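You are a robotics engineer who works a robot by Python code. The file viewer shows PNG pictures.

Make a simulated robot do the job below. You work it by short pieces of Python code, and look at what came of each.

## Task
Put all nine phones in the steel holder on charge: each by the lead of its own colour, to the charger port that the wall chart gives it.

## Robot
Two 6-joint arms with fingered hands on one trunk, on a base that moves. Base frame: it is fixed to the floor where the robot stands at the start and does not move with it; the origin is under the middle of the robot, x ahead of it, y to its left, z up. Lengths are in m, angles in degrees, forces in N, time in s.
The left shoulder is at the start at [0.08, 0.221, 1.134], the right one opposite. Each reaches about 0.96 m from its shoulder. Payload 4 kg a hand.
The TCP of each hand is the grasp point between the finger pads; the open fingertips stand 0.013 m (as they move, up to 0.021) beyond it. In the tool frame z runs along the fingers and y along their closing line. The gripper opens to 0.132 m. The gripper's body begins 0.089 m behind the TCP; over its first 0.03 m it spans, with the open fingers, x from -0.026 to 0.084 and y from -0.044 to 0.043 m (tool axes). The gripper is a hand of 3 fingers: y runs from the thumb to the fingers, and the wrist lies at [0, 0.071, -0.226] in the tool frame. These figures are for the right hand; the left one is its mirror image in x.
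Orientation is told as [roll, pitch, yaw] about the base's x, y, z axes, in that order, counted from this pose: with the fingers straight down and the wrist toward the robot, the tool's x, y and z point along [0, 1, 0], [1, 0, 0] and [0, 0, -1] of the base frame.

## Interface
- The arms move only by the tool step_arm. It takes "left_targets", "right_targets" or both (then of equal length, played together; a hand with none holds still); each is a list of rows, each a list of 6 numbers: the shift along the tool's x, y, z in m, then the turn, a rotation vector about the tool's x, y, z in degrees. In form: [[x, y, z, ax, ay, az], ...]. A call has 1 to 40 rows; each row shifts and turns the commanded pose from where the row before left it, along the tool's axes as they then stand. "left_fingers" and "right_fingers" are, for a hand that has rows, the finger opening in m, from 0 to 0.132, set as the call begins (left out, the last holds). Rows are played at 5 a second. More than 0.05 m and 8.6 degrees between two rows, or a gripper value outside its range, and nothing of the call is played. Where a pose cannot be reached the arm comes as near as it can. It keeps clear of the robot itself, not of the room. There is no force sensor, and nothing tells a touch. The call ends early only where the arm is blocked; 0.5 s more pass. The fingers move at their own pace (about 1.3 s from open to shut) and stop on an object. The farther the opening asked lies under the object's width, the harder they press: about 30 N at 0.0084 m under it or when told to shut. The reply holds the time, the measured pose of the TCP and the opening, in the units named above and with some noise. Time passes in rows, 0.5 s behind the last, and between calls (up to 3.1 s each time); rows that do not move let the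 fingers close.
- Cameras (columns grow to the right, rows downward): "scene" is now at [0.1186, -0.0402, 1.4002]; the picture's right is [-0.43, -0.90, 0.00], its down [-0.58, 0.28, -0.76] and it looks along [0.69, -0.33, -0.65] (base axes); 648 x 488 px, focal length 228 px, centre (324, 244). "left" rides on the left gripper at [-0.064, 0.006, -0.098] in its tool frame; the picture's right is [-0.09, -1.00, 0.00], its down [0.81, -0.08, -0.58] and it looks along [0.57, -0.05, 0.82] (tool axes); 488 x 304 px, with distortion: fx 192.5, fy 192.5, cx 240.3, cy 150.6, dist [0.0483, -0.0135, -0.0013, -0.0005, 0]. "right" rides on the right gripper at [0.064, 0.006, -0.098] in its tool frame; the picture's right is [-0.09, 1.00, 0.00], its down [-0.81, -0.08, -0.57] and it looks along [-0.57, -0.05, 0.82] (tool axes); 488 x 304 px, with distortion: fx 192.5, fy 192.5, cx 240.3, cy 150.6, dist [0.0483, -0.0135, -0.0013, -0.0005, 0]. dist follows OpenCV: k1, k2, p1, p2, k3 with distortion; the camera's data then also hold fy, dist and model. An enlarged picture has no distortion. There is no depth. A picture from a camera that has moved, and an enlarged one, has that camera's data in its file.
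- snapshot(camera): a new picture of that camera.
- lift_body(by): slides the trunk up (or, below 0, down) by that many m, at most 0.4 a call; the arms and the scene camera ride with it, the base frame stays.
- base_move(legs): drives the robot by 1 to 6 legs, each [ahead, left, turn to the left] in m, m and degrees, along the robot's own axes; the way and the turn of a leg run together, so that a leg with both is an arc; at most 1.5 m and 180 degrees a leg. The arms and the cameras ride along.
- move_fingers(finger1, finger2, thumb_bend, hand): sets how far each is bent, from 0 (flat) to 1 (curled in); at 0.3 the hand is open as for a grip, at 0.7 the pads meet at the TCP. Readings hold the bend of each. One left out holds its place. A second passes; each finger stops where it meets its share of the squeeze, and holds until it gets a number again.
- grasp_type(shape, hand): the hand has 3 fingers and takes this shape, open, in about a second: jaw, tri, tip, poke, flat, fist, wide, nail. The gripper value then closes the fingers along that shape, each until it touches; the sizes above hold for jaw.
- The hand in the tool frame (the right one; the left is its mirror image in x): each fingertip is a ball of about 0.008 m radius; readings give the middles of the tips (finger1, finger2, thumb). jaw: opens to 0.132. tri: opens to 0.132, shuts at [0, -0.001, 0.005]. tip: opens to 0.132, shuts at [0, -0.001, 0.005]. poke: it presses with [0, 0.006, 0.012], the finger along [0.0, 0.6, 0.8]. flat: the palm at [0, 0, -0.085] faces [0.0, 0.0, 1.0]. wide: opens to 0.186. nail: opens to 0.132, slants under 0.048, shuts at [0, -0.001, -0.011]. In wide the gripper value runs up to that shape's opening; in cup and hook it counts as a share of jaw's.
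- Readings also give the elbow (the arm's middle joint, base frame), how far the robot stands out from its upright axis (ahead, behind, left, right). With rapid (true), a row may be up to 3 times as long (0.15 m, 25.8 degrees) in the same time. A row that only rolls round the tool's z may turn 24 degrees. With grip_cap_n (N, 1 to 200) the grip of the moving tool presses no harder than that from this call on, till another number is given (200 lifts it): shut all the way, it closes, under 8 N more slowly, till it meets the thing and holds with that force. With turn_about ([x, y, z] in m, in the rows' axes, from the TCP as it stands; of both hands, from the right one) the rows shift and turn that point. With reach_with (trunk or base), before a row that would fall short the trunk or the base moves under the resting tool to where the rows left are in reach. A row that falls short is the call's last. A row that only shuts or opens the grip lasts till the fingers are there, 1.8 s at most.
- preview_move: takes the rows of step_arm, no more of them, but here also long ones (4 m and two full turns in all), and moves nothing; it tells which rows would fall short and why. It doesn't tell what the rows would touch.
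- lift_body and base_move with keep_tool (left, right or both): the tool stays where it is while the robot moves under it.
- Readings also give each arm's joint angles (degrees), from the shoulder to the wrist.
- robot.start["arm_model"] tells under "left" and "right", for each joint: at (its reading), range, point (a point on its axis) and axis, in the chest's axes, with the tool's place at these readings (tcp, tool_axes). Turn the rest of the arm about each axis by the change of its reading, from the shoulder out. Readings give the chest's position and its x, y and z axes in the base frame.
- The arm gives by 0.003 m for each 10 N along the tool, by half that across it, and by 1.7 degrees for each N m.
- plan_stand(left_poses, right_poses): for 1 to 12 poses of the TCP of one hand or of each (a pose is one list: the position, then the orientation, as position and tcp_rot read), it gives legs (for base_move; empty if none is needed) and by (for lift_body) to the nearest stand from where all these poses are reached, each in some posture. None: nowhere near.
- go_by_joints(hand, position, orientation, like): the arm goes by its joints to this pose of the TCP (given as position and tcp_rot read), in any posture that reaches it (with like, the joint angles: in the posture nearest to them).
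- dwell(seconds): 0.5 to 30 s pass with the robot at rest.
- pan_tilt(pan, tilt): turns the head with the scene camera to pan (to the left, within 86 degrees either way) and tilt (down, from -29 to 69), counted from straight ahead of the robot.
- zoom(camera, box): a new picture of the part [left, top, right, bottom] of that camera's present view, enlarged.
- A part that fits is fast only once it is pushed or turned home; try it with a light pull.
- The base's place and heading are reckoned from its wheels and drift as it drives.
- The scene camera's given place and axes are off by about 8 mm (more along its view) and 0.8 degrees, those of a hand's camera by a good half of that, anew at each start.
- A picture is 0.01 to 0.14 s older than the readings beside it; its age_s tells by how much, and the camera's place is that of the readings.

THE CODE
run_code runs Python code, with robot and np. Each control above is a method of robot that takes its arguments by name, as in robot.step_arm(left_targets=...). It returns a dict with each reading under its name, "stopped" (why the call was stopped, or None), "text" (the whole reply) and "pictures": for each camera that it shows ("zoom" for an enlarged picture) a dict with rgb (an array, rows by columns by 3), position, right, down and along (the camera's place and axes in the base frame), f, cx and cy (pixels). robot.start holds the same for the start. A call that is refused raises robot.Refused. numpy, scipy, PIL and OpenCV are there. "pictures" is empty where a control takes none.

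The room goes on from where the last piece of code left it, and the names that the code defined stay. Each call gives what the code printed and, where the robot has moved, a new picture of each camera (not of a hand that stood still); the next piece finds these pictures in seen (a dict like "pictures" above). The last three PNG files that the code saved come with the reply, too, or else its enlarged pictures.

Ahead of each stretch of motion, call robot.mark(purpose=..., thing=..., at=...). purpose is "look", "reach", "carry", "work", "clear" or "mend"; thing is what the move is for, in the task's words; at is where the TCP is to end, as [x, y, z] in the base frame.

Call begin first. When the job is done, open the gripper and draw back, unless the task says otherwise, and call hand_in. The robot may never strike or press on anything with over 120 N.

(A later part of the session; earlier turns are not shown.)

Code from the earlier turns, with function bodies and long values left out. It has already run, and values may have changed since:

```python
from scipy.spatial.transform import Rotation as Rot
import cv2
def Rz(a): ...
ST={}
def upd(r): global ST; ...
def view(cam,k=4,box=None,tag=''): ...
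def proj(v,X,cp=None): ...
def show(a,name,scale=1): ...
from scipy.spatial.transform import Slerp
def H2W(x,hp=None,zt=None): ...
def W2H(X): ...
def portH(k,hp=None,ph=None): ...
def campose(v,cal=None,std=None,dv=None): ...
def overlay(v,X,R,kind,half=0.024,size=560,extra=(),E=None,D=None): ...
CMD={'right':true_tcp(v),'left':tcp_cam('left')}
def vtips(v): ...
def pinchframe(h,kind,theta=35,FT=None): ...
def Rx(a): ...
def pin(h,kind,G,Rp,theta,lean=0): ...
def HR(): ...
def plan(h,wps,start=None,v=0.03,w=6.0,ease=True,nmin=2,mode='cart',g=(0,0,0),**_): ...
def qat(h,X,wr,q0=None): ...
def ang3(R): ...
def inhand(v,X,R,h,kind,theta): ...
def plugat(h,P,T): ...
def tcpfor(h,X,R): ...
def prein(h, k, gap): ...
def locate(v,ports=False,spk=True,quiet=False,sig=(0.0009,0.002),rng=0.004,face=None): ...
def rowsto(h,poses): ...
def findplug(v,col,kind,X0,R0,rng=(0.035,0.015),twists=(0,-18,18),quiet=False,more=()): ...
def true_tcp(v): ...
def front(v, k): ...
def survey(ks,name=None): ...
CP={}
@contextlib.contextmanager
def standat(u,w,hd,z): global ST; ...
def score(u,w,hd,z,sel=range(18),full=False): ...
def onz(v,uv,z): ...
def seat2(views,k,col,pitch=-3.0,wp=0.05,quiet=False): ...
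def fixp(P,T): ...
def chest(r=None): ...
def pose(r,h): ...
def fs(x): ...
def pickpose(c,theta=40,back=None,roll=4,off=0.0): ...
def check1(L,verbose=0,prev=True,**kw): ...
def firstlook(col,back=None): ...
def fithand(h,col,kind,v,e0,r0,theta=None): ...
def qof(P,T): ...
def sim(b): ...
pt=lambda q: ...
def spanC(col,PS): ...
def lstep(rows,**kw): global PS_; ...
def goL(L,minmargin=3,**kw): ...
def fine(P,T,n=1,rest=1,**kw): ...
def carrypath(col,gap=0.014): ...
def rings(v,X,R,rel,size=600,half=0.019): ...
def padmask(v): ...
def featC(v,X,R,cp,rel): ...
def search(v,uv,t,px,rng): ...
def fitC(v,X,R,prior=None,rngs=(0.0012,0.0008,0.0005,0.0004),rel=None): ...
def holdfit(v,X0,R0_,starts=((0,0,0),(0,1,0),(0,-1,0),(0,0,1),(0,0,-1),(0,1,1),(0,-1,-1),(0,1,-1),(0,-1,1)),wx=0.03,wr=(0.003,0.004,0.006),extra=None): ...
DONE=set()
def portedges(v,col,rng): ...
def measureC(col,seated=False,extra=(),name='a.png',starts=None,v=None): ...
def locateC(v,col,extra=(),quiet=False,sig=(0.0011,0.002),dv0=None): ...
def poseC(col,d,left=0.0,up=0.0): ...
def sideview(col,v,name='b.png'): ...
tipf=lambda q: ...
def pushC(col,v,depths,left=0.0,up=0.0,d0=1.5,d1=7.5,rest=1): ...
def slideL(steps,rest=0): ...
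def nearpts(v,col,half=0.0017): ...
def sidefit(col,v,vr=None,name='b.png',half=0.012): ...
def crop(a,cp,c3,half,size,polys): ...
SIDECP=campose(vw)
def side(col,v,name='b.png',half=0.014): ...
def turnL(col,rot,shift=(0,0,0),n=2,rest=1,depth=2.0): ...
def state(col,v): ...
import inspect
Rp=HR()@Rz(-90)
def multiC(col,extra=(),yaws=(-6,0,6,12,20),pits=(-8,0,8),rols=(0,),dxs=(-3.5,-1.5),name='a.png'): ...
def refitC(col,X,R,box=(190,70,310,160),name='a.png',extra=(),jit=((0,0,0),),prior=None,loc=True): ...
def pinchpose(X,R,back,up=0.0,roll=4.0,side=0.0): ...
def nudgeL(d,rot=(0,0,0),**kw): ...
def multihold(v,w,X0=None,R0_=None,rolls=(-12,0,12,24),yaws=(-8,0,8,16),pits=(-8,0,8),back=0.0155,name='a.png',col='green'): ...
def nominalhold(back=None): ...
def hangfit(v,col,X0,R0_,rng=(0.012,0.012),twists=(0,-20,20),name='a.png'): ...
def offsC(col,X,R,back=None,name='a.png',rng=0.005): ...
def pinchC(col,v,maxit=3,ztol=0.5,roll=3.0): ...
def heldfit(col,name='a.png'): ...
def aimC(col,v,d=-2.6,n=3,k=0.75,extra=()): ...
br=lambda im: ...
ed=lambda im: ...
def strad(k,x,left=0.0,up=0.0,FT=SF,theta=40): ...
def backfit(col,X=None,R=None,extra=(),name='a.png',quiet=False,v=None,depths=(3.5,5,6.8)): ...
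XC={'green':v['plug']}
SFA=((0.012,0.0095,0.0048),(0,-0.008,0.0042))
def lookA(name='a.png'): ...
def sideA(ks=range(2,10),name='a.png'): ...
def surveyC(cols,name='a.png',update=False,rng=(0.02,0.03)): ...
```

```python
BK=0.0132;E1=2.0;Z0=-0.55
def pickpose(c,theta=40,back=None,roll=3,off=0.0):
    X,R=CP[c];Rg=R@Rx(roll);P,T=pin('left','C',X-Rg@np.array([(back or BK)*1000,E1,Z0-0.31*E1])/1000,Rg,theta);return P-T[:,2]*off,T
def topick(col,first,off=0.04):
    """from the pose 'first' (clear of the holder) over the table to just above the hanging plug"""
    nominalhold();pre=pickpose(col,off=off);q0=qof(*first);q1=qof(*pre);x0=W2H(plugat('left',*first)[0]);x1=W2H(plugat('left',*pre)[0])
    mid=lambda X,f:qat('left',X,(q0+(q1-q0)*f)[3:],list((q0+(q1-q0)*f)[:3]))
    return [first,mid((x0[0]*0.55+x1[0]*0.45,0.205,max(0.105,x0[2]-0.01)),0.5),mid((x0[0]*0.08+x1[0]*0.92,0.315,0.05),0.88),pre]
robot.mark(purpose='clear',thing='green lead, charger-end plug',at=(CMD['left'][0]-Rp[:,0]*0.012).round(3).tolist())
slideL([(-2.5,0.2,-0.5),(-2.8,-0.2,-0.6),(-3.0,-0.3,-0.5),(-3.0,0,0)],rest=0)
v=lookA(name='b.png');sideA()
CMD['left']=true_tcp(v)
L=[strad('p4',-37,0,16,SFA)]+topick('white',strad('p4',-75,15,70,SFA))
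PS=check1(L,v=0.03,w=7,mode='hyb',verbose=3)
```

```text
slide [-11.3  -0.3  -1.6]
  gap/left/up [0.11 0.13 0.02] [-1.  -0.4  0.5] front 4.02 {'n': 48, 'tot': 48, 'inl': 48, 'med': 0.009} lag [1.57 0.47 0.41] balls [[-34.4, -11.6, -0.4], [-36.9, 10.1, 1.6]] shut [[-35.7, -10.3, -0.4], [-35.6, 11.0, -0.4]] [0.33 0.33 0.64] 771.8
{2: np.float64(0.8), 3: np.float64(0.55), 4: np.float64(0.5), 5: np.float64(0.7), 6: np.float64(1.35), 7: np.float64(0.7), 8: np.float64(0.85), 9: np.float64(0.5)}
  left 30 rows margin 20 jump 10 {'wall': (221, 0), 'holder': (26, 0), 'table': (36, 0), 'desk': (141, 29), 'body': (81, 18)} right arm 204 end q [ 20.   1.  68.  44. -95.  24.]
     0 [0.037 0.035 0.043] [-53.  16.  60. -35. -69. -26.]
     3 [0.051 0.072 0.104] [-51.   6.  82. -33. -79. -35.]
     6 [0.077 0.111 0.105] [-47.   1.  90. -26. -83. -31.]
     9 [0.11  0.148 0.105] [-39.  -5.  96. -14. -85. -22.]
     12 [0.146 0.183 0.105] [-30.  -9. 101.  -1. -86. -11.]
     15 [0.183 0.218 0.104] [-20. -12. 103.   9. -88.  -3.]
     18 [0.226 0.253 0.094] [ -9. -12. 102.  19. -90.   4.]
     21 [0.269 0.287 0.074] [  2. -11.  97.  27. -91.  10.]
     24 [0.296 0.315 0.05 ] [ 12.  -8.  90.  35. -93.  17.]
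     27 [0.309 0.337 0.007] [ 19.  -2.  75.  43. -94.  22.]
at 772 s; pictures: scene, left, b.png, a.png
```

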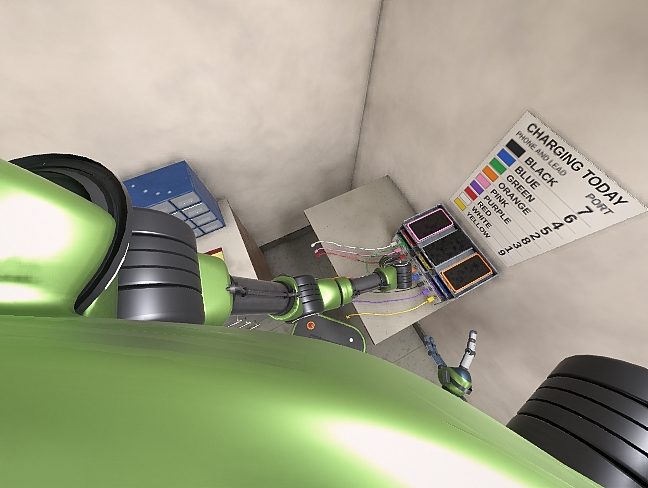

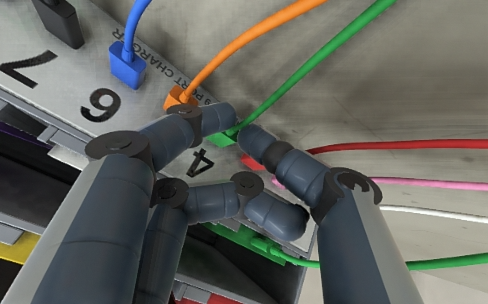

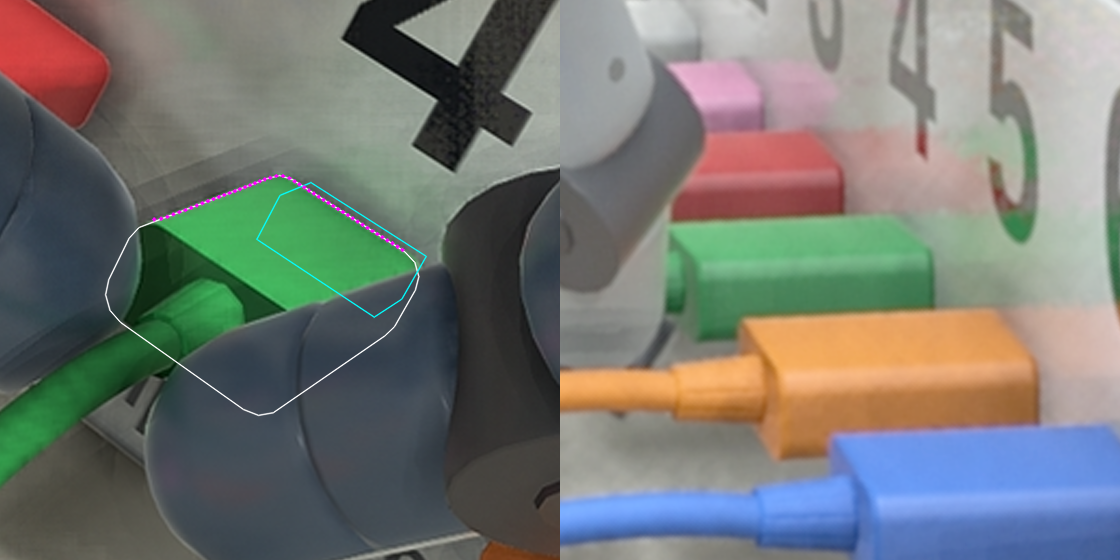

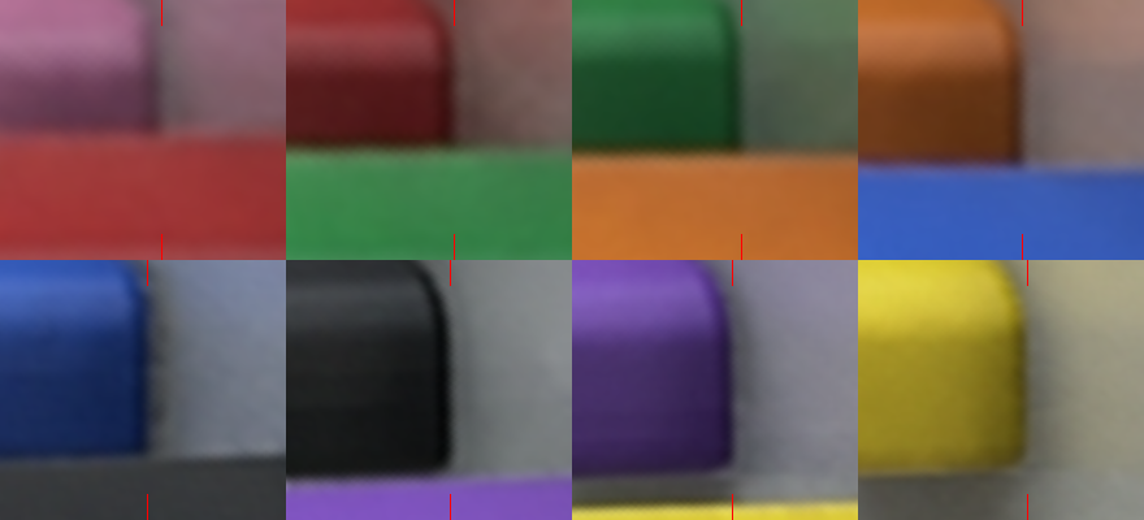

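```python
robot.mark(purpose='reach',thing='white lead, phone-end plug',at=pickpose('white')[0].round(3).tolist())
rows,mg,qs=plan('left',L,start=CMD['left'],v=0.03,w=7,mode='hyb');lstep(rows,grip_cap_n=24)
upd(robot.move_fingers(finger1=0.64,thumb_bend=0.645,hand='left'));print(ST['left_bend'],ST['left_fingertips'])
def farlook(col,name='a.png',rng=0.012):
    X,R=CP[col];v=view('left',4,[28,0,428,290],f'L far {col}');locate(v,quiet=True);cp=campose(v);d=(X-R[:,0]*0.01-cp[0])@cp[1];c=np.array([240.3,150.6])+192.5*d[:2]/d[2]
    w=view('left',6,[c[0]-40,c[1]-25,c[0]+40,c[1]+25],f'L far {col}');w['dv']=v['dv'];hangfit(w,col,X,R,rng=(rng,rng),twists=(0,),name=None);X2,R2=w['plug']
    ray=(X2-cp[0])/np.linalg.norm(X2-cp[0]);al=(X2-X)@ray;print('   moved',((X2-X)@R*1000).round(1),'along ray',round(al*1000,1),np.degrees(Rot.from_matrix(R.T@R2).as_rotvec()).round(1),'specks',len(v['spid']),v['dv'][:3].round(4))
    if name: show(np.hstack([overlay(w,X2,R2,'C',half=0.02,size=500,E=w['E']),cv2.resize(v['rgb'][::-1,::-1],(690,500),interpolation=cv2.INTER_AREA)]),name)
    w['plug']=(X2-ray*al*0.4,R2);return w
v=farlook('white')
```

```text
[0.64, 1.0, 0.64] [[-0.0119, 0.0164, 0.0051], [0.0117, -0.0216, -0.044], [-0.0009, -0.0192, 0.0042]]
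   white [ 0.3173  0.325  -0.0567] in hand [array([ 38. ,   1.5, -30.2]), array([-3.3, -0.4,  0.3])] {'vis': 188, 'inl': [112, 19, 17, 16, 11], 'score': 138.7}
   moved [0.2 0.6 2.2] along ray -0.8 [-0.5 -0.3  0.3] specks 0 [0. 0. 0.]
at 780 s; pictures: scene, left, a.png
```

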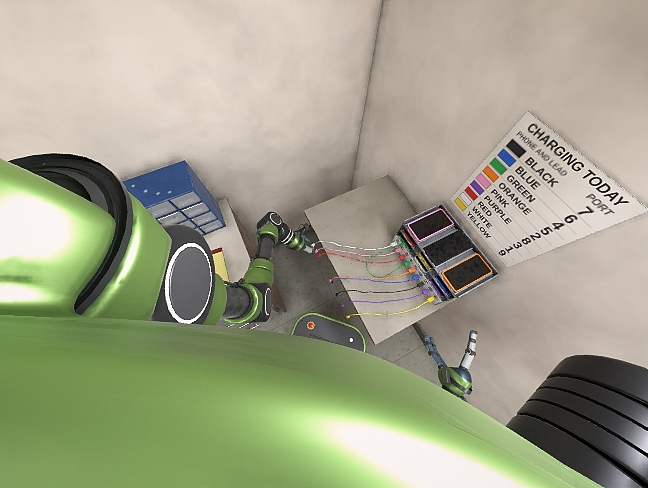

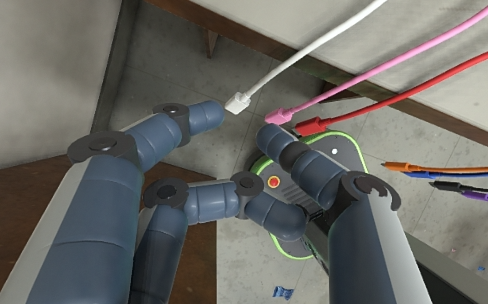

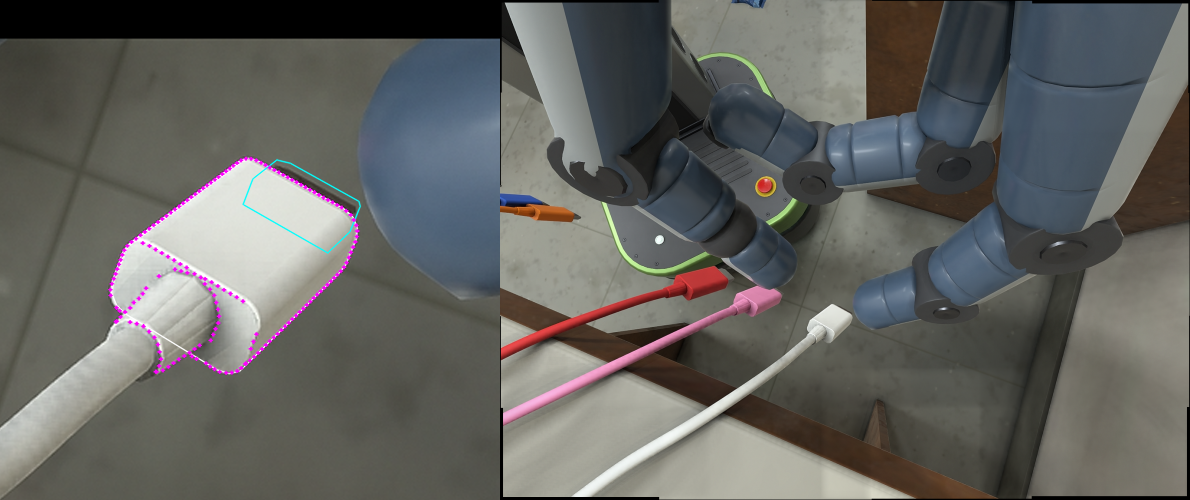

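```python
def offsC(col,X,R,back=None,name='a.png',rng=0.005):
    v=view('left',6,[195,92,290,160],f'L round {col}');v['dv']=np.zeros(6)
    hangfit(v,col,X,R,rng=(rng,rng),twists=(0,),name=name);B,g=pinchframe('left','C',40);d=B.T@[0,1,0];s=d[2]/d[1]
    e,r=inhand(v,*v['plug'],'left','C',40);v['ez']=e[2]-s*e[1];e=e-[(back or BK)*1000,E1,0];v['e'],v['r'],v['s']=e,r,s
    print('   t',ST['t'],'off',e.round(2),'z to line',round(v['ez'],2),r.round(1),'balls',((vtips(v)-v['plug'][0])@v['plug'][1]*1000).round(1)[[0,2]].tolist());return v
def approach(col,v):
    CP[col]=v['plug'];CMD['left']=true_tcp(v);L=[pickpose(col)];check1(L,v=0.014,w=6,mode='cart',prev=False)
    rows,mg,qs=plan('left',L,start=CMD['left'],v=0.014,w=6,mode='cart');lstep(list(rows)+[[0]*6])
    return offsC(col,*CP[col])
E1=2.5
v=approach('white',v)
vP=pinchC('white',v)
```

```text
left 5 rows margin 21 jump 4 {'wall': (490, 4), 'holder': (337, 4), 'table': (24, 4), 'desk': (139, 0), 'body': (166, 0)} right arm 391 end q [ 18.   6.  56.  45. -88.  20.]
   white [ 0.3168  0.3245 -0.0587] in hand [array([13.6,  4.3, -1.3]), array([-2.5,  0.6,  0.4])] {'vis': 179, 'inl': [104, 15, 10, 11, 10], 'score': 122.0}
   t 781.5 off [ 0.39  1.83 -1.32] z to line 0.24 [-2.5  0.6  0.4] balls [[-11.6, -19.2, 0.4], [-17.9, 17.5, -2.4]]
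   white [ 0.3164  0.324  -0.057 ] in hand [array([12.6,  1.9, -1.7]), array([-2.4,  0.5,  0.3])] {'vis': 179, 'inl': [97, 19, 15, 14, 11], 'score': 118.2}
   t 782.0 off [-0.59 -0.63 -1.67] z to line -0.99 [-2.4  0.5  0.3] balls [[-10.6, -16.8, 0.9], [-16.9, 19.9, -1.9]]
closed [0.65, 1.0, 0.75] 0.0079 [[-0.012, 0.0162, 0.0054], [-0.0004, -0.0028, 0.0003]] t 783.1
   held [array([14.1, -3.3,  2.8]), array([12.8, -2.6,  4.6])] balls [[-12.9, -10.8, 0.0], [-13.6, 12.0, -0.5]] {'vis': 114, 'inl': [43, 11, 16, 17, 12], 'score': 65.4}
at 783 s; pictures: scene, left, a.png
```

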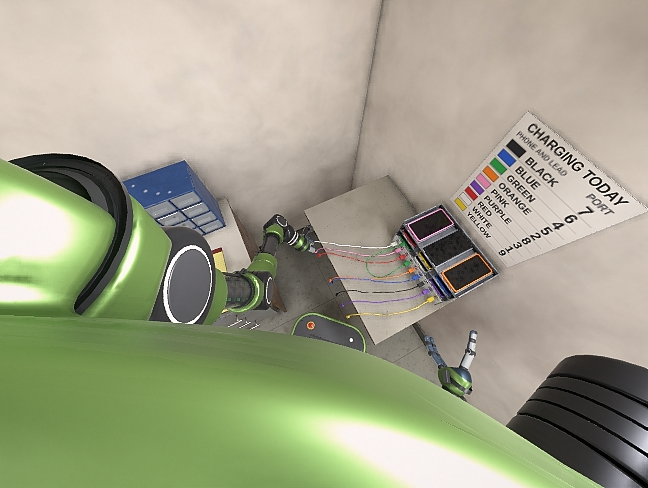

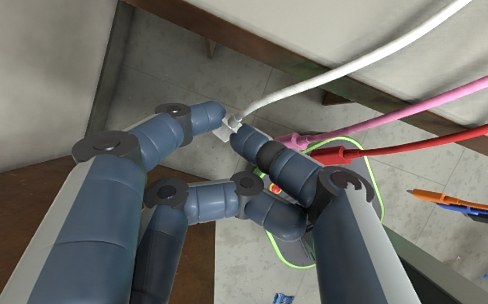

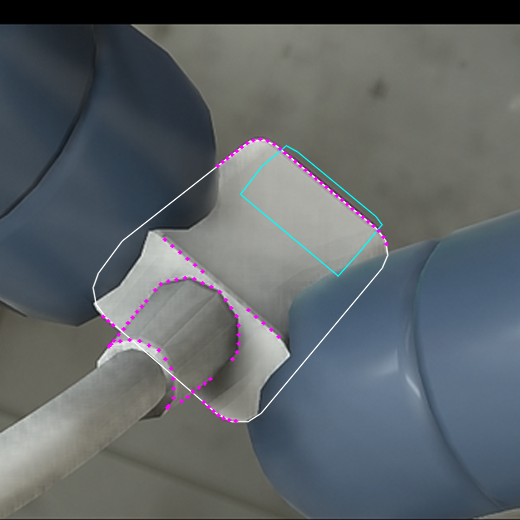

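```python
def carrypath(col,gap=0.010):
    X,R=plugat('left',*CMD['left']);x=W2H(X);p=portH(col);hz=max(p[2]+0.025,0.11)
    w1=tcpfor('left',H2W([x[0]-0.002,x[1]-0.003,x[2]+0.035]),R)
    q0=qof(*CMD['left']);Rin=prein('left',col,gap);q1=qof(*Rin)
    mid=lambda X,f:qat('left',X,(q0+(q1-q0)*f)[3:],list((q0+(q1-q0)*f)[:3]))
    return [w1,mid((x[0]*0.9+p[0]*0.1,0.292,0.05),0.15),mid((x[0]*0.55+p[0]*0.45+0.01,0.20,hz),0.55),tcpfor('left',H2W(p+[0.003,0.06,0.010]),HR()@Rz(-87)),tcpfor('left',H2W(p+[0,0.007+gap+0.006,0.0]),HR()@Rz(-90)),Rin]
CMD['left']=true_tcp(vP);L=carrypath('white',gap=0.009)
PS=check1(L,v=0.03,w=7,mode='hyb');sp=spanC('white',PS);print(sp[0],sp.max())
assert sp.max()<sp[0]+0.006
robot.mark(purpose='carry',thing='white lead, phone-end plug to the white phone',at=L[-1][0].round(3).tolist())
goL(L,v=0.03,w=7,mode='hyb')
v=measureC('white');state('white',v);a=side('white',v)
```

```text
left 30 rows margin 23 jump 7 {'wall': (212, 29), 'holder': (17, 29), 'table': (21, 1), 'desk': (148, 0), 'body': (70, 12)} right arm 223 end q [-51.  15.  68. -23. -71. -41.]
0.34046377727396543 0.34046377727396543
   loc specks 4 digits 1 extra 0 ports {'white': 42, 'purple': 42, 'red': 9} med 0.1 0.09 dv [-0.6  1.3  0.6] [ 0.04 -0.01 -0.05] sd [0.13 0.17 0.12]
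   tip in/left/up [-10.17  -1.7    2.87] ang [-0.7 -0.4  0.4] | slip [0.3 0.2 0. ] [-0.3 -0.3  0.6] lag [ 1.48  1.87 -2.69] front -1.72 {'vis': 114, 'inl': [46, 14, 14, 15, 9], 'score': 67.6} t 789.6
   bend [0.65, 1.0, 0.75] open 0.0078 in hand [array([14.4, -3.1,  2.8]), array([12.5, -2.9,  5.1])] balls [[-13.3, -10.9, 0.0], [-13.8, 12.0, -0.4]]
at 790 s; pictures: scene, left, a.png, b.png
```

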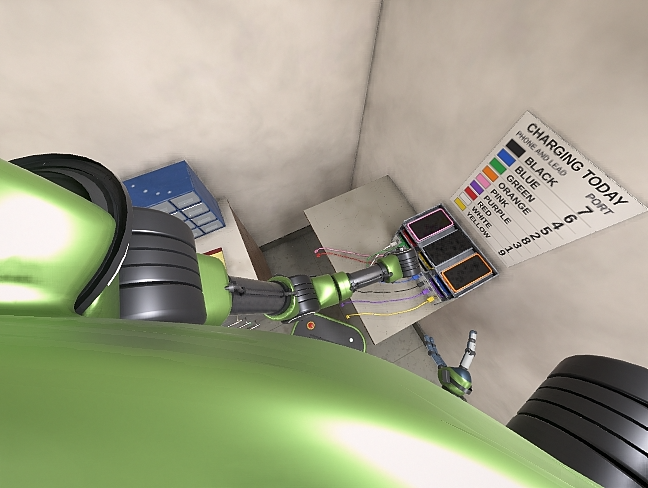

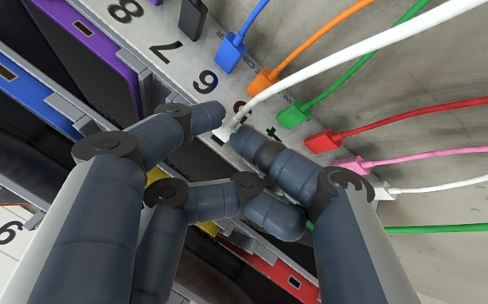

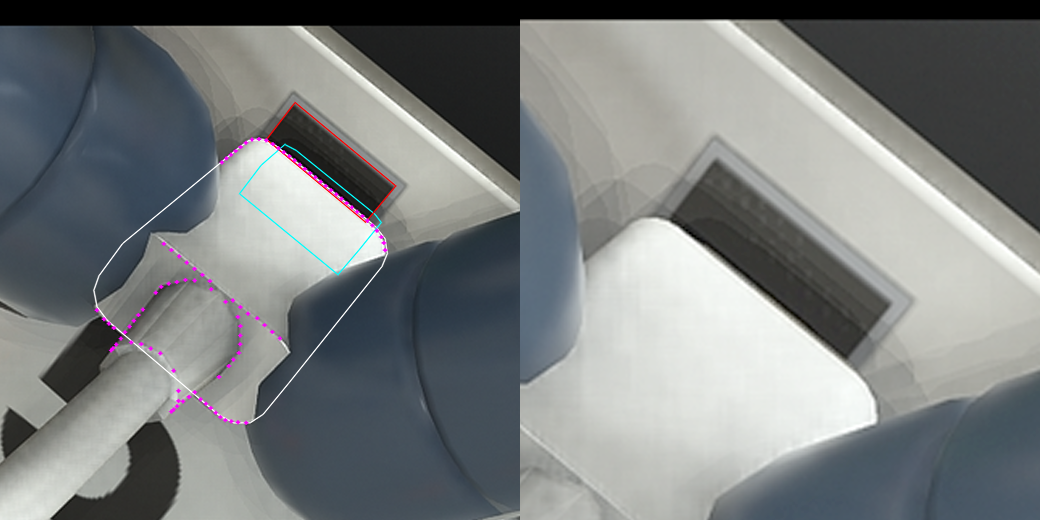

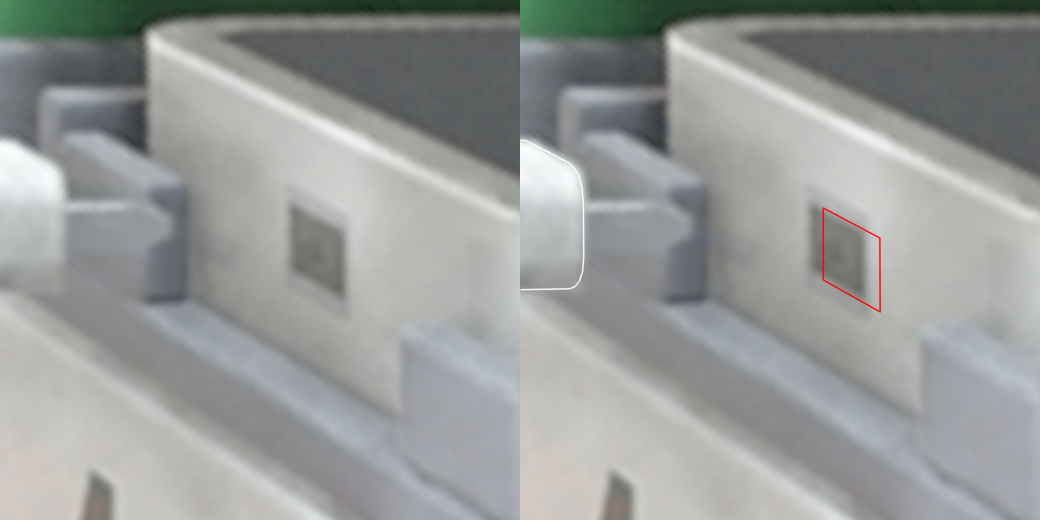

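```python
BIAS=np.array([-0.2,0.5])
def aimC(col,v,d=-3.6,k=1.0,extra=()):
    """centre the tip while it is still clear of the phone, and end with a straight stretch forwards"""
    CMD['left']=true_tcp(v);t=BIAS+(1-k)*(v['tip'][1:]-BIAS);d0=v['tip'][0];P0,T0=CMD['left']
    p1=poseC(col,d0+(d-d0)*0.5,*t);ps=[((P0+p1[0])/2,Slerp([0,1],Rot.from_matrix([T0,p1[1]]))(0.5).as_matrix()),p1,poseC(col,d0+(d-d0)*0.8,*t),poseC(col,d,*t)]
    rows,_=rowsto('left',ps);lstep(rows+[[0]*6]);return measureC(col,extra=extra)
NP=nearpts(v,'white');print(len(NP))
v=aimC('white',v,extra=NP);a=side('white',v)
```

```text
19
   loc specks 4 digits 2 extra 18 ports {'white': 40, 'purple': 42} med 0.02 0.09 dv [-1.5  1.1 -0.3] [ 0.01 -0.03 -0.04] sd [0.12 0.15 0.07]
   tip in/left/up [-3.6   0.93  0.14] ang [ 0.4 -0.2  0. ] | slip [-0.2 -0.   0.1] [ 0.4 -0.1  0.1] lag [-0.18 -1.13  0.47] front -1.57 {'vis': 116, 'inl': [47, 11, 16, 13, 9], 'score': 68.8} t 790.8
at 791 s; pictures: scene, left, a.png, b.png
```

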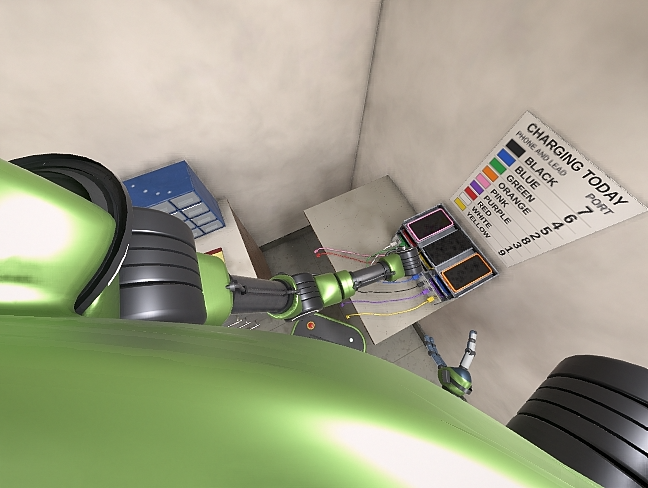

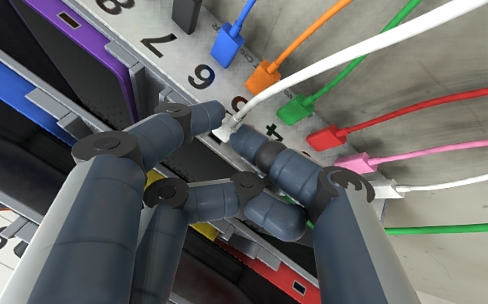

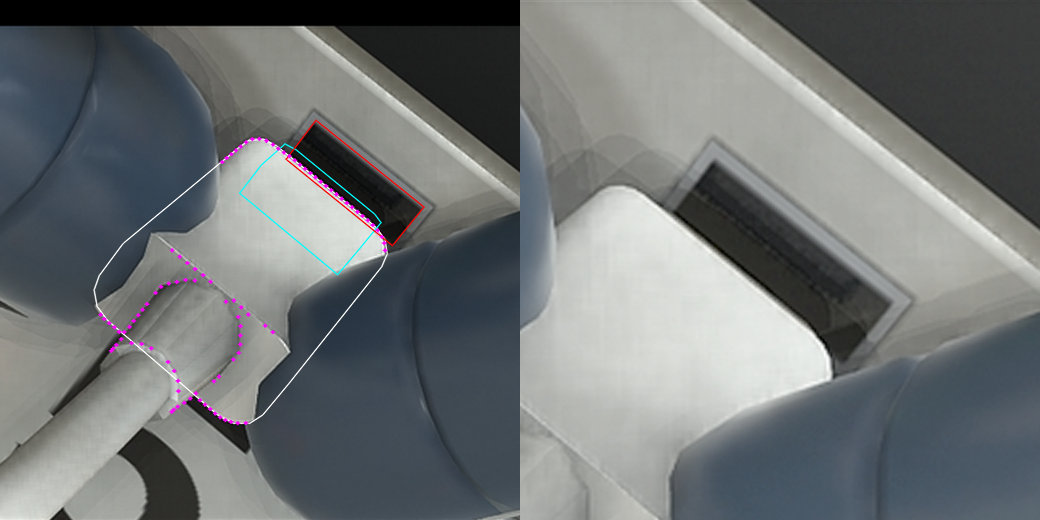

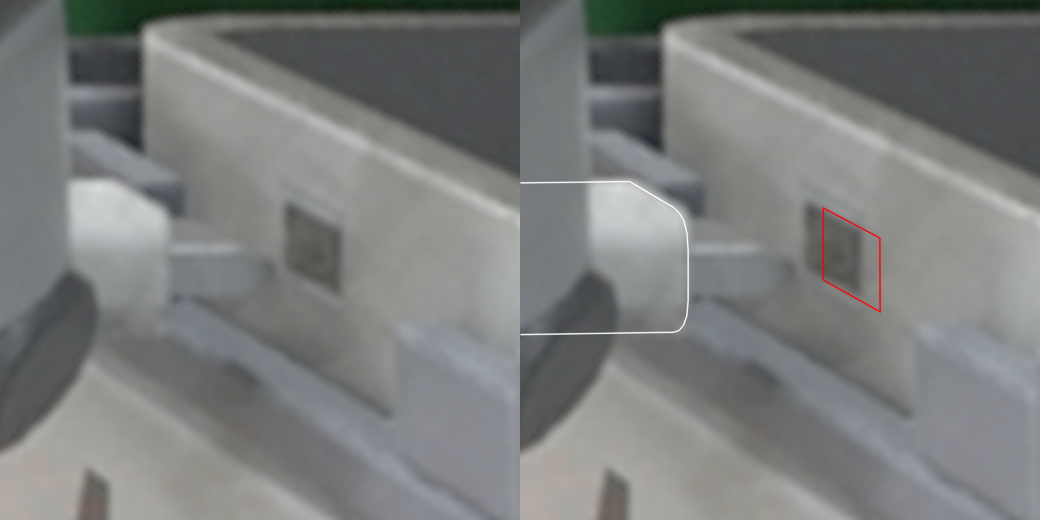

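```python
BIAS=np.array([-0.25,0.6])
def trim(col,v,k=0.85,fw=0.7,extra=()):
    e=(BIAS-v['tip'][1:])*k;slideL([(fw*0.3,e[0]*0.7,e[1]*0.7),(fw*0.7,e[0]*0.3,e[1]*0.3)],rest=1);return measureC(col,extra=extra)
robot.mark(purpose='work',thing='white lead, phone-end plug into the white phone',at=poseC('white',7)[0].round(3).tolist())
v=trim('white',v,extra=NP)
def enter(col,v,to=5.3,db=0.9,extra=(),right=0.5,up=0.6):
    e=(BIAS-v['tip'][1:])*0.7;d=to-(v['tip'][0]+db);n=int(np.ceil(d/1.5));st=np.zeros((n,3));st[:,0]=d/n;st[0,1:]=e;st[-3:,1]-=right/3;st[-3:,2]+=up/3
    slideL(st.round(2).tolist(),rest=1);v=measureC(col,seated=True,extra=extra);state(col,v);side(col,v);return v
if np.abs(v['tip'][1:]-BIAS).max()<0.7: v=enter('white',v,extra=NP)
```

```text
slide [ 0.7 -1.   0.4]
   loc specks 3 digits 2 extra 19 ports {'white': 22, 'purple': 42, 'red': 11} med 0.04 0.05 dv [-0.4  1.  -0.8] [ 0.03 -0.    0.01] sd [0.11 0.14 0.07]
   tip in/left/up [-3.1  -0.74  1.19] ang [ 0.4 -0.   0. ] | slip [-0.1 -0.   0.1] [-0.1  0.   0. ] lag [-0.11 -0.48 -0.16] front -0.3 {'vis': 116, 'inl': [47, 11, 15, 12, 7], 'score': 68.4} t 791.5
slide [ 7.5 -0.2  0.2]
   loc specks 1 digits 2 extra 19 ports {'white': 16, 'purple': 42, 'red': 9} med 0.08 0.12 dv [-2.2  0.8  0. ] [-0.08 -0.06 -0.08] sd [0.19 0.2  0.1 ]
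   tip in/left/up [1.19 0.19 0.6 ] ang [0.4 0.1 0.2] | slip [-0.5  0.1 -0. ] [-0.   0.1  0.1] lag [ 2.65 -1.43  0.55] front 1.04 {'vis': 119, 'inl': [47, 14, 16, 14, 11], 'score': 70.3} t 792.7
   bend [0.65, 1.0, 0.76] open 0.0078 in hand [array([13.6, -3.1,  2.9]), array([12.7, -2.8,  5.4])] balls [[-12.6, -10.9, -0.0], [-13.0, 11.9, -0.5]]
at 793 s; pictures: scene, left, a.png, b.png
```

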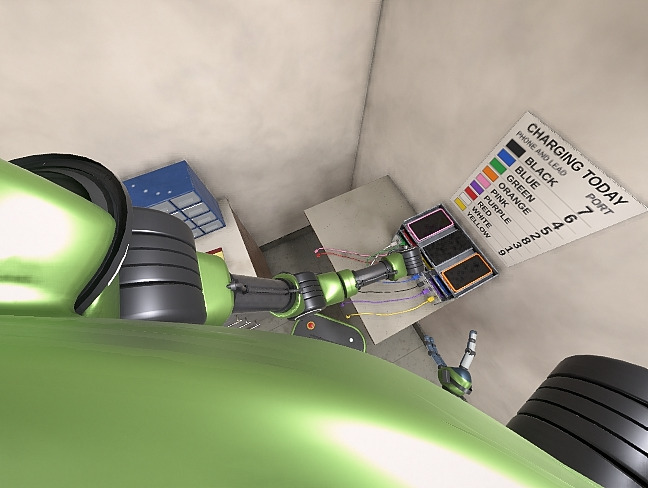

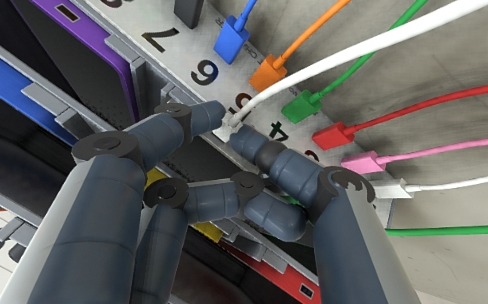

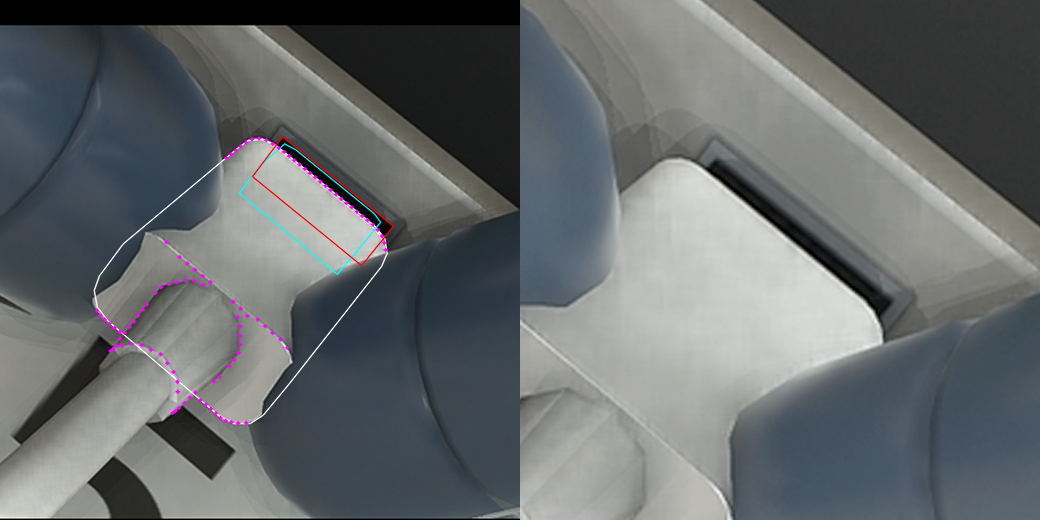

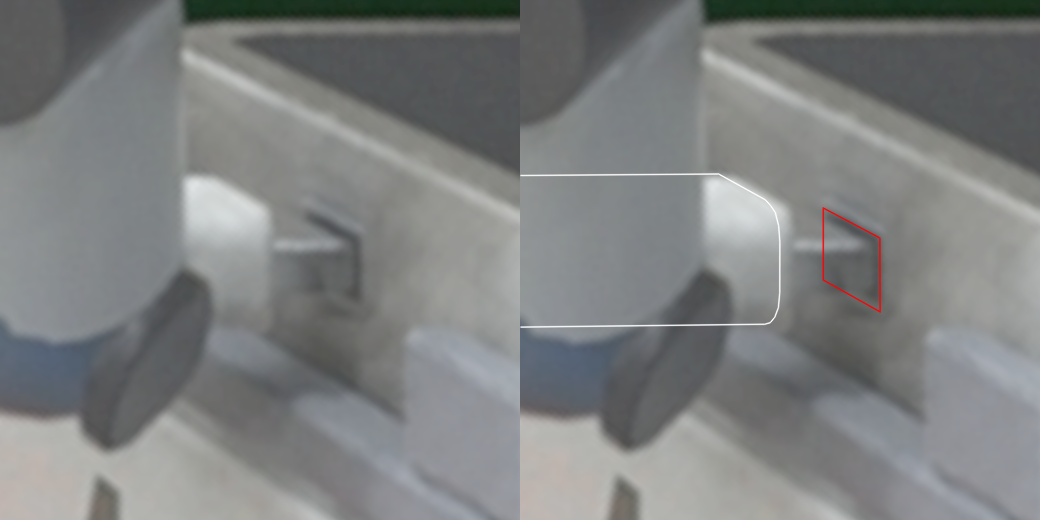

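```python
def slideL(steps,rest=0,**kw):
    Rp=HR()@Rz(-90);T=CMD['left'][1];lstep([np.r_[T.T@Rp@np.array(d,float)/1000,0,0,0] for d in steps]+[np.zeros(6)]*rest,**kw);print('slide',np.round(np.sum(steps,0),1))
slideL([(1.8,-0.15,0.2),(2.0,-0.15,0.2),(2.0,-0.1,0.1),(1.9,0,0)],rest=1,grip_cap_n=30)
v=measureC('white',seated=True,extra=NP);state('white',v);a=side('white',v)
```

```text
slide [ 7.7 -0.4  0.5]
   loc specks 4 digits 2 extra 19 ports {'purple': 29} med 0.04 0.1 dv [-0.9  1.  -0.5] [-0.02 -0.08  0.03] sd [0.13 0.15 0.08]
   tip in/left/up [ 6.76 -0.15  0.56] ang [-0.2  0.5  0.3] | slip [-1.2  0.5 -0.2] [-0.6  0.1  0.3] lag [ 3.57 -0.99  0.82] front 3.58 {'vis': 127, 'inl': [43, 13, 14, 15, 10], 'score': 66.0} t 794.1
   bend [0.66, 1.0, 0.76] open 0.0077 in hand [array([12.4, -2.6,  2.8]), array([12.2, -2.7,  5.6])] balls [[-11.5, -11.4, -0.0], [-10.9, 12.0, -1.0]]
at 794 s; pictures: scene, left, a.png, b.png
```

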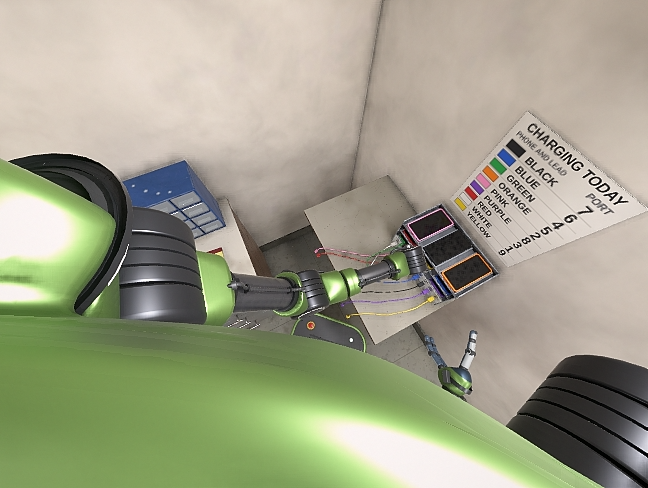

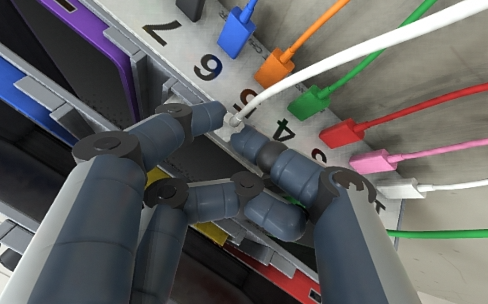

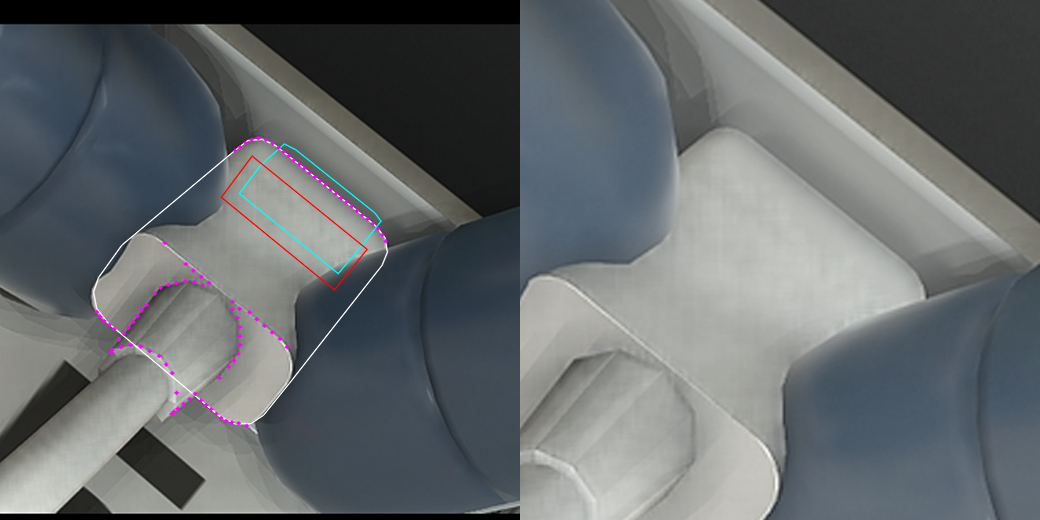

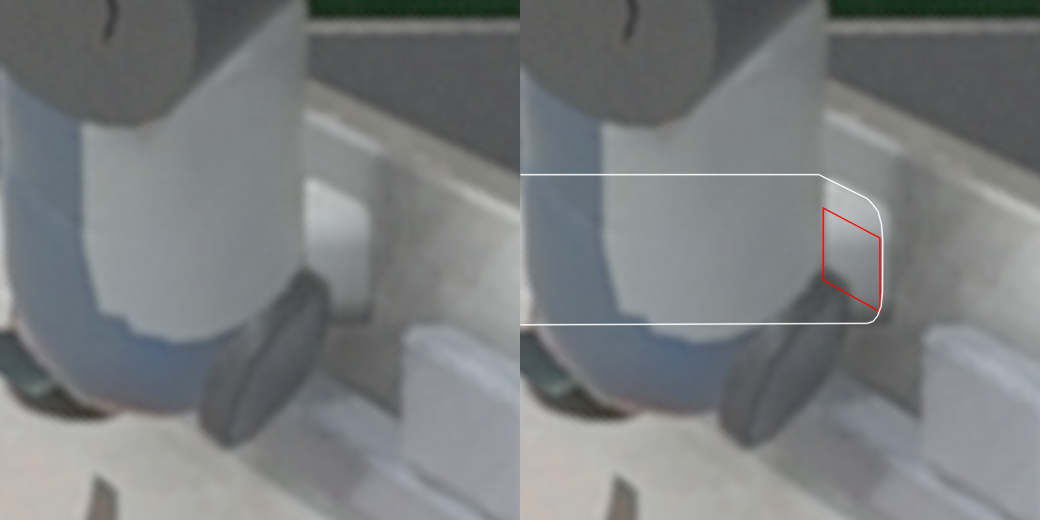

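```python
def seatpull(col,v,extra=(),over=1.5,pull=1.4):
    back=-(v['lag'][0]+over+pull);b=-np.clip(v['lag'][1:],-1,1)*[0,0.6]
    slideL([(over,0,0)]+[(round(back/3,2),round(b[0]/3,2),round(b[1]/3,2))]*3,rest=0)
    v=measureC(col,seated=True,extra=extra);state(col,v);side(col,v);return v
v=seatpull('white',v,NP)
```

```text
slide [-5.   0.  -0.5]
   loc specks 4 digits 2 extra 18 ports {'purple': 32} med 0.04 0.11 dv [-1.2  1.4 -0.3] [ 0.04 -0.1  -0.03] sd [0.13 0.16 0.08]
   tip in/left/up [ 6.7  -0.65  0.5 ] ang [-0.3  1.   0.5] | slip [ 0.8 -0.  -0.2] [-0.1  0.7  0.1] lag [-0.57 -0.47  0.14] front 3.57 {'vis': 117, 'inl': [46, 11, 15, 15, 10], 'score': 69.0} t 795.2
   bend [0.66, 1.0, 0.76] open 0.0079 in hand [array([13.2, -2.5,  2.6]), array([12. , -2. ,  5.8])] balls [[-12.2, -11.3, 0.1], [-11.7, 12.0, -0.9]]
at 795 s; pictures: scene, a.png, b.png
```

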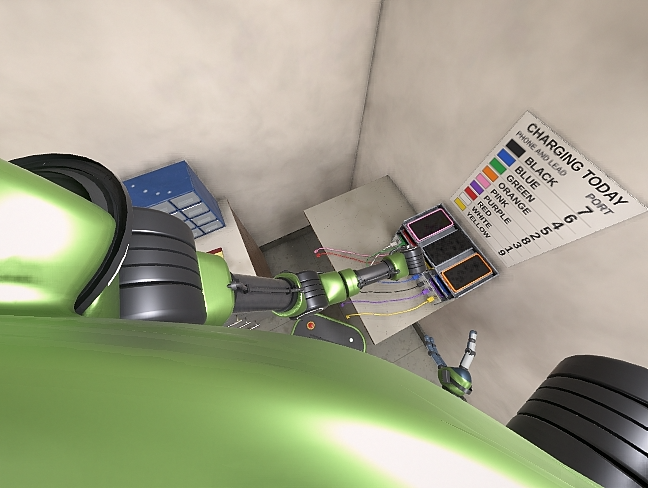

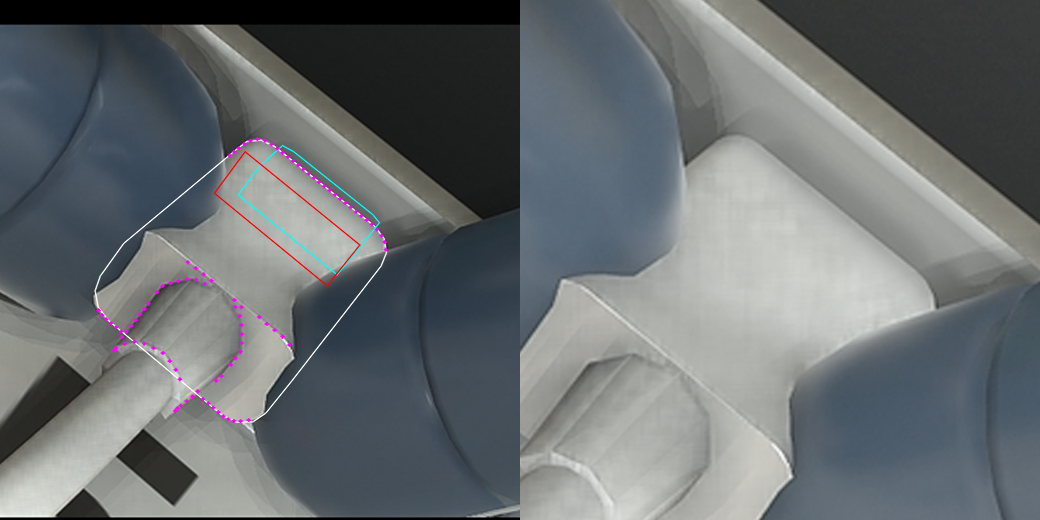

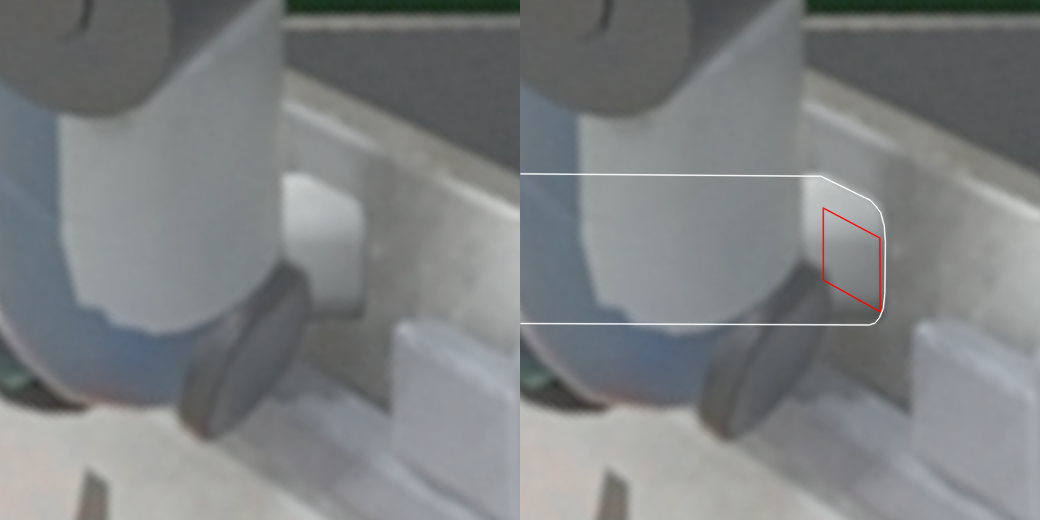

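```python
def letgo(col,f=0.63,t=0.645):
    robot.mark(purpose='clear',thing=f'{col} lead, phone-end plug',at=(CMD['left'][0]+Rp@[-0.02,0,0.02]).round(3).tolist())
    upd(robot.move_fingers(finger1=f,thumb_bend=t,hand='left'))
    v=multiC(col,NP,yaws=(-2,2),pits=(-2,1),dxs=(-0.3,),name='a.png');print('   front',front(v,col),ST['left_bend']);XC[col]=v['plug'];DONE.add(col);return v
def awaypath(col,v):
    CMD['left']=true_tcp(v);P,T=CMD['left'];O=H2W(portH(col));b=((vtips(v)-O)@Rp*1000)[[0,2]];dy=-b[:,1].mean()*0.7
    return [(P+Rp@np.array([-5,dy,7])/1000,T),(P+Rp@np.array([-18,dy,20])/1000,T)],(P+Rp@np.array([-55,dy,36])/1000,T)
v=letgo('white')
A_,first=awaypath('white',v);E1=1.6
L=A_+topick('purple',first);PS=check1(L,v=0.03,w=7,mode='hyb',verbose=3)
ft=np.array(ST['left_fingertips']);Ow=H2W(portH('white'))
for P,T in PS[:4]: print(((P+ft[[0,2]]@T.T-Ow)@Rp*1000).round(1).tolist())
```

```text
loc specks 1 digits 1 extra 18 ports {'purple': 30, 'red': 5} med 0.05 0.1 dv [-1.3  1.3 -0.3] [ 0.01 -0.08 -0.03] sd [0.2  0.21 0.09]
   front [-0.16  0.22  0.48] tip [6.84 0.18 0.58] ang [-3.3 -0.8 -0.3] lag [-0.76 -0.44 -0.51] {'vis': 179, 'inl': [107, 17, 13, 10, 6], 'score': 125.9} balls [[-11.1, -15.1, 3.1], [-15.7, 23.8, -10.4]]
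   front 3.44 [0.63, 1.0, 0.64]
  left 33 rows margin 34 jump 8 {'wall': (199, 0), 'holder': (4, 0), 'table': (47, 29), 'desk': (95, 32), 'body': (74, 13)} right arm 218 end q [-18. -25.  73.  83. -61.  15.]
     0 [0.006 0.013 0.088] [-51.  17.  67. -23. -72. -42.]
     3 [0.006 0.069 0.118] [-51.   7.  86. -23. -80. -45.]
     6 [0.006 0.112 0.117] [-49.  -1.  94. -15. -79. -41.]
     9 [0.006 0.146 0.114] [-44.  -8.  99.  -1. -76. -33.]
     12 [0.006 0.175 0.11 ] [-39. -13. 100.  16. -73. -23.]
     15 [0.007 0.205 0.105] [-35. -18. 101.  30. -70. -15.]
     18 [0.01  0.236 0.098] [-31. -23. 101.  42. -68.  -8.]
     21 [0.014 0.267 0.085] [-28. -27. 100.  53. -66.  -2.]
     24 [0.016 0.296 0.067] [-24. -30.  97.  64. -64.   4.]
     27 [0.015 0.323 0.038] [-21. -32.  92.  74. -63.   9.]
     30 [ 0.013  0.347 -0.029] [-19. -27.  78.  81. -61.  14.]
[[-15.5, -18.1, 9.4], [-20.2, 20.9, -4.1]]
[[-26.3, -18.2, 21.0], [-31.0, 20.7, 7.5]]
[[-50.5, -18.2, 34.7], [-55.2, 20.8, 21.2]]
[[-71.7, -18.1, 39.2], [-76.3, 20.7, 25.5]]
at 796 s; pictures: scene, left, a.png
```

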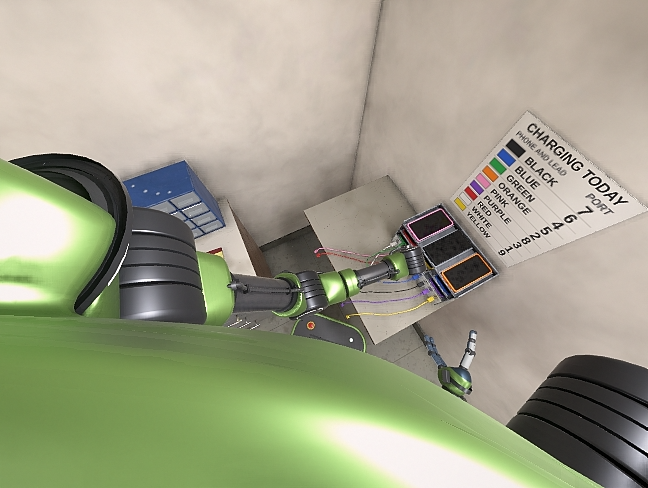

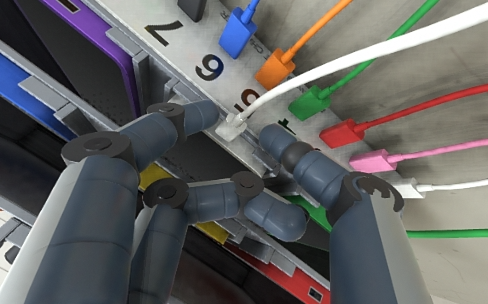

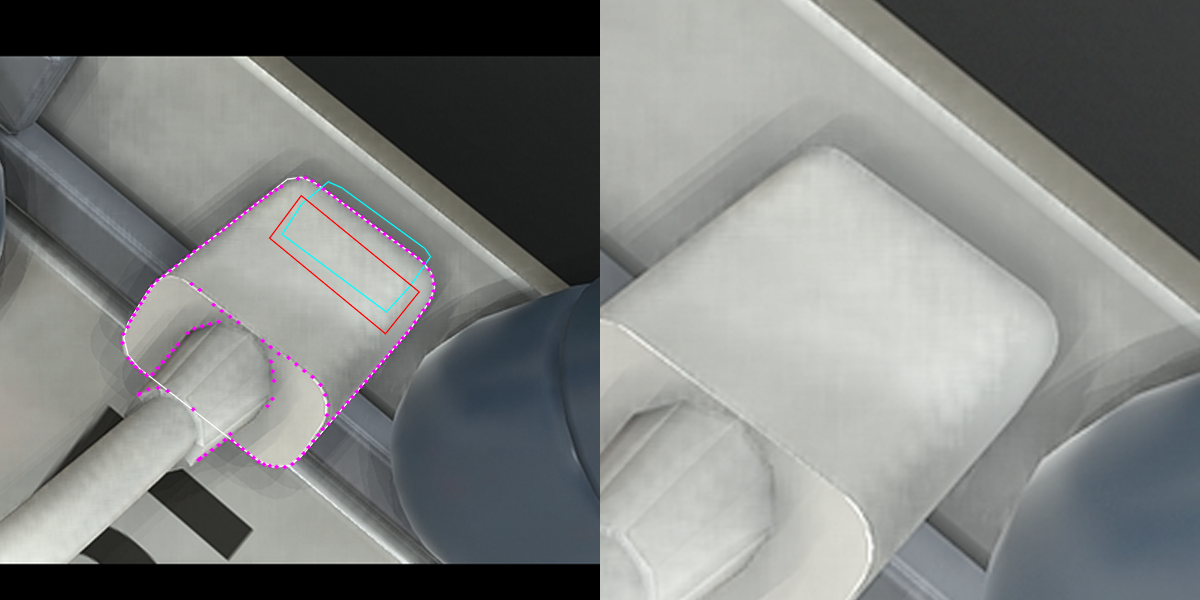

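```python
robot.mark(purpose='reach',thing='purple lead, phone-end plug',at=pickpose('purple')[0].round(3).tolist())
rows,mg,qs=plan('left',L,start=CMD['left'],v=0.03,w=7,mode='hyb');lstep(rows,grip_cap_n=24)
print(ST['left_bend'],ST['left_fingertips'])
v=farlook('purple')
```

```text
[0.63, 1.0, 0.64] [[-0.0116, 0.0203, 0.0043], [0.0117, -0.0216, -0.044], [-0.0001, -0.02, 0.0051]]
   purple [ 0.0136  0.3228 -0.0936] in hand [array([ 36.4,   1.1, -31.8]), array([-3.3, -0.3,  0. ])] {'vis': 189, 'inl': [112, 6, 17, 18, 7], 'score': 133.1}
   moved [-1.4 -0.3 -0.2] along ray -1.1 [-0.5 -0.4 -0.1] specks 0 [0. 0. 0.]
at 803 s; pictures: scene, left, a.png
```

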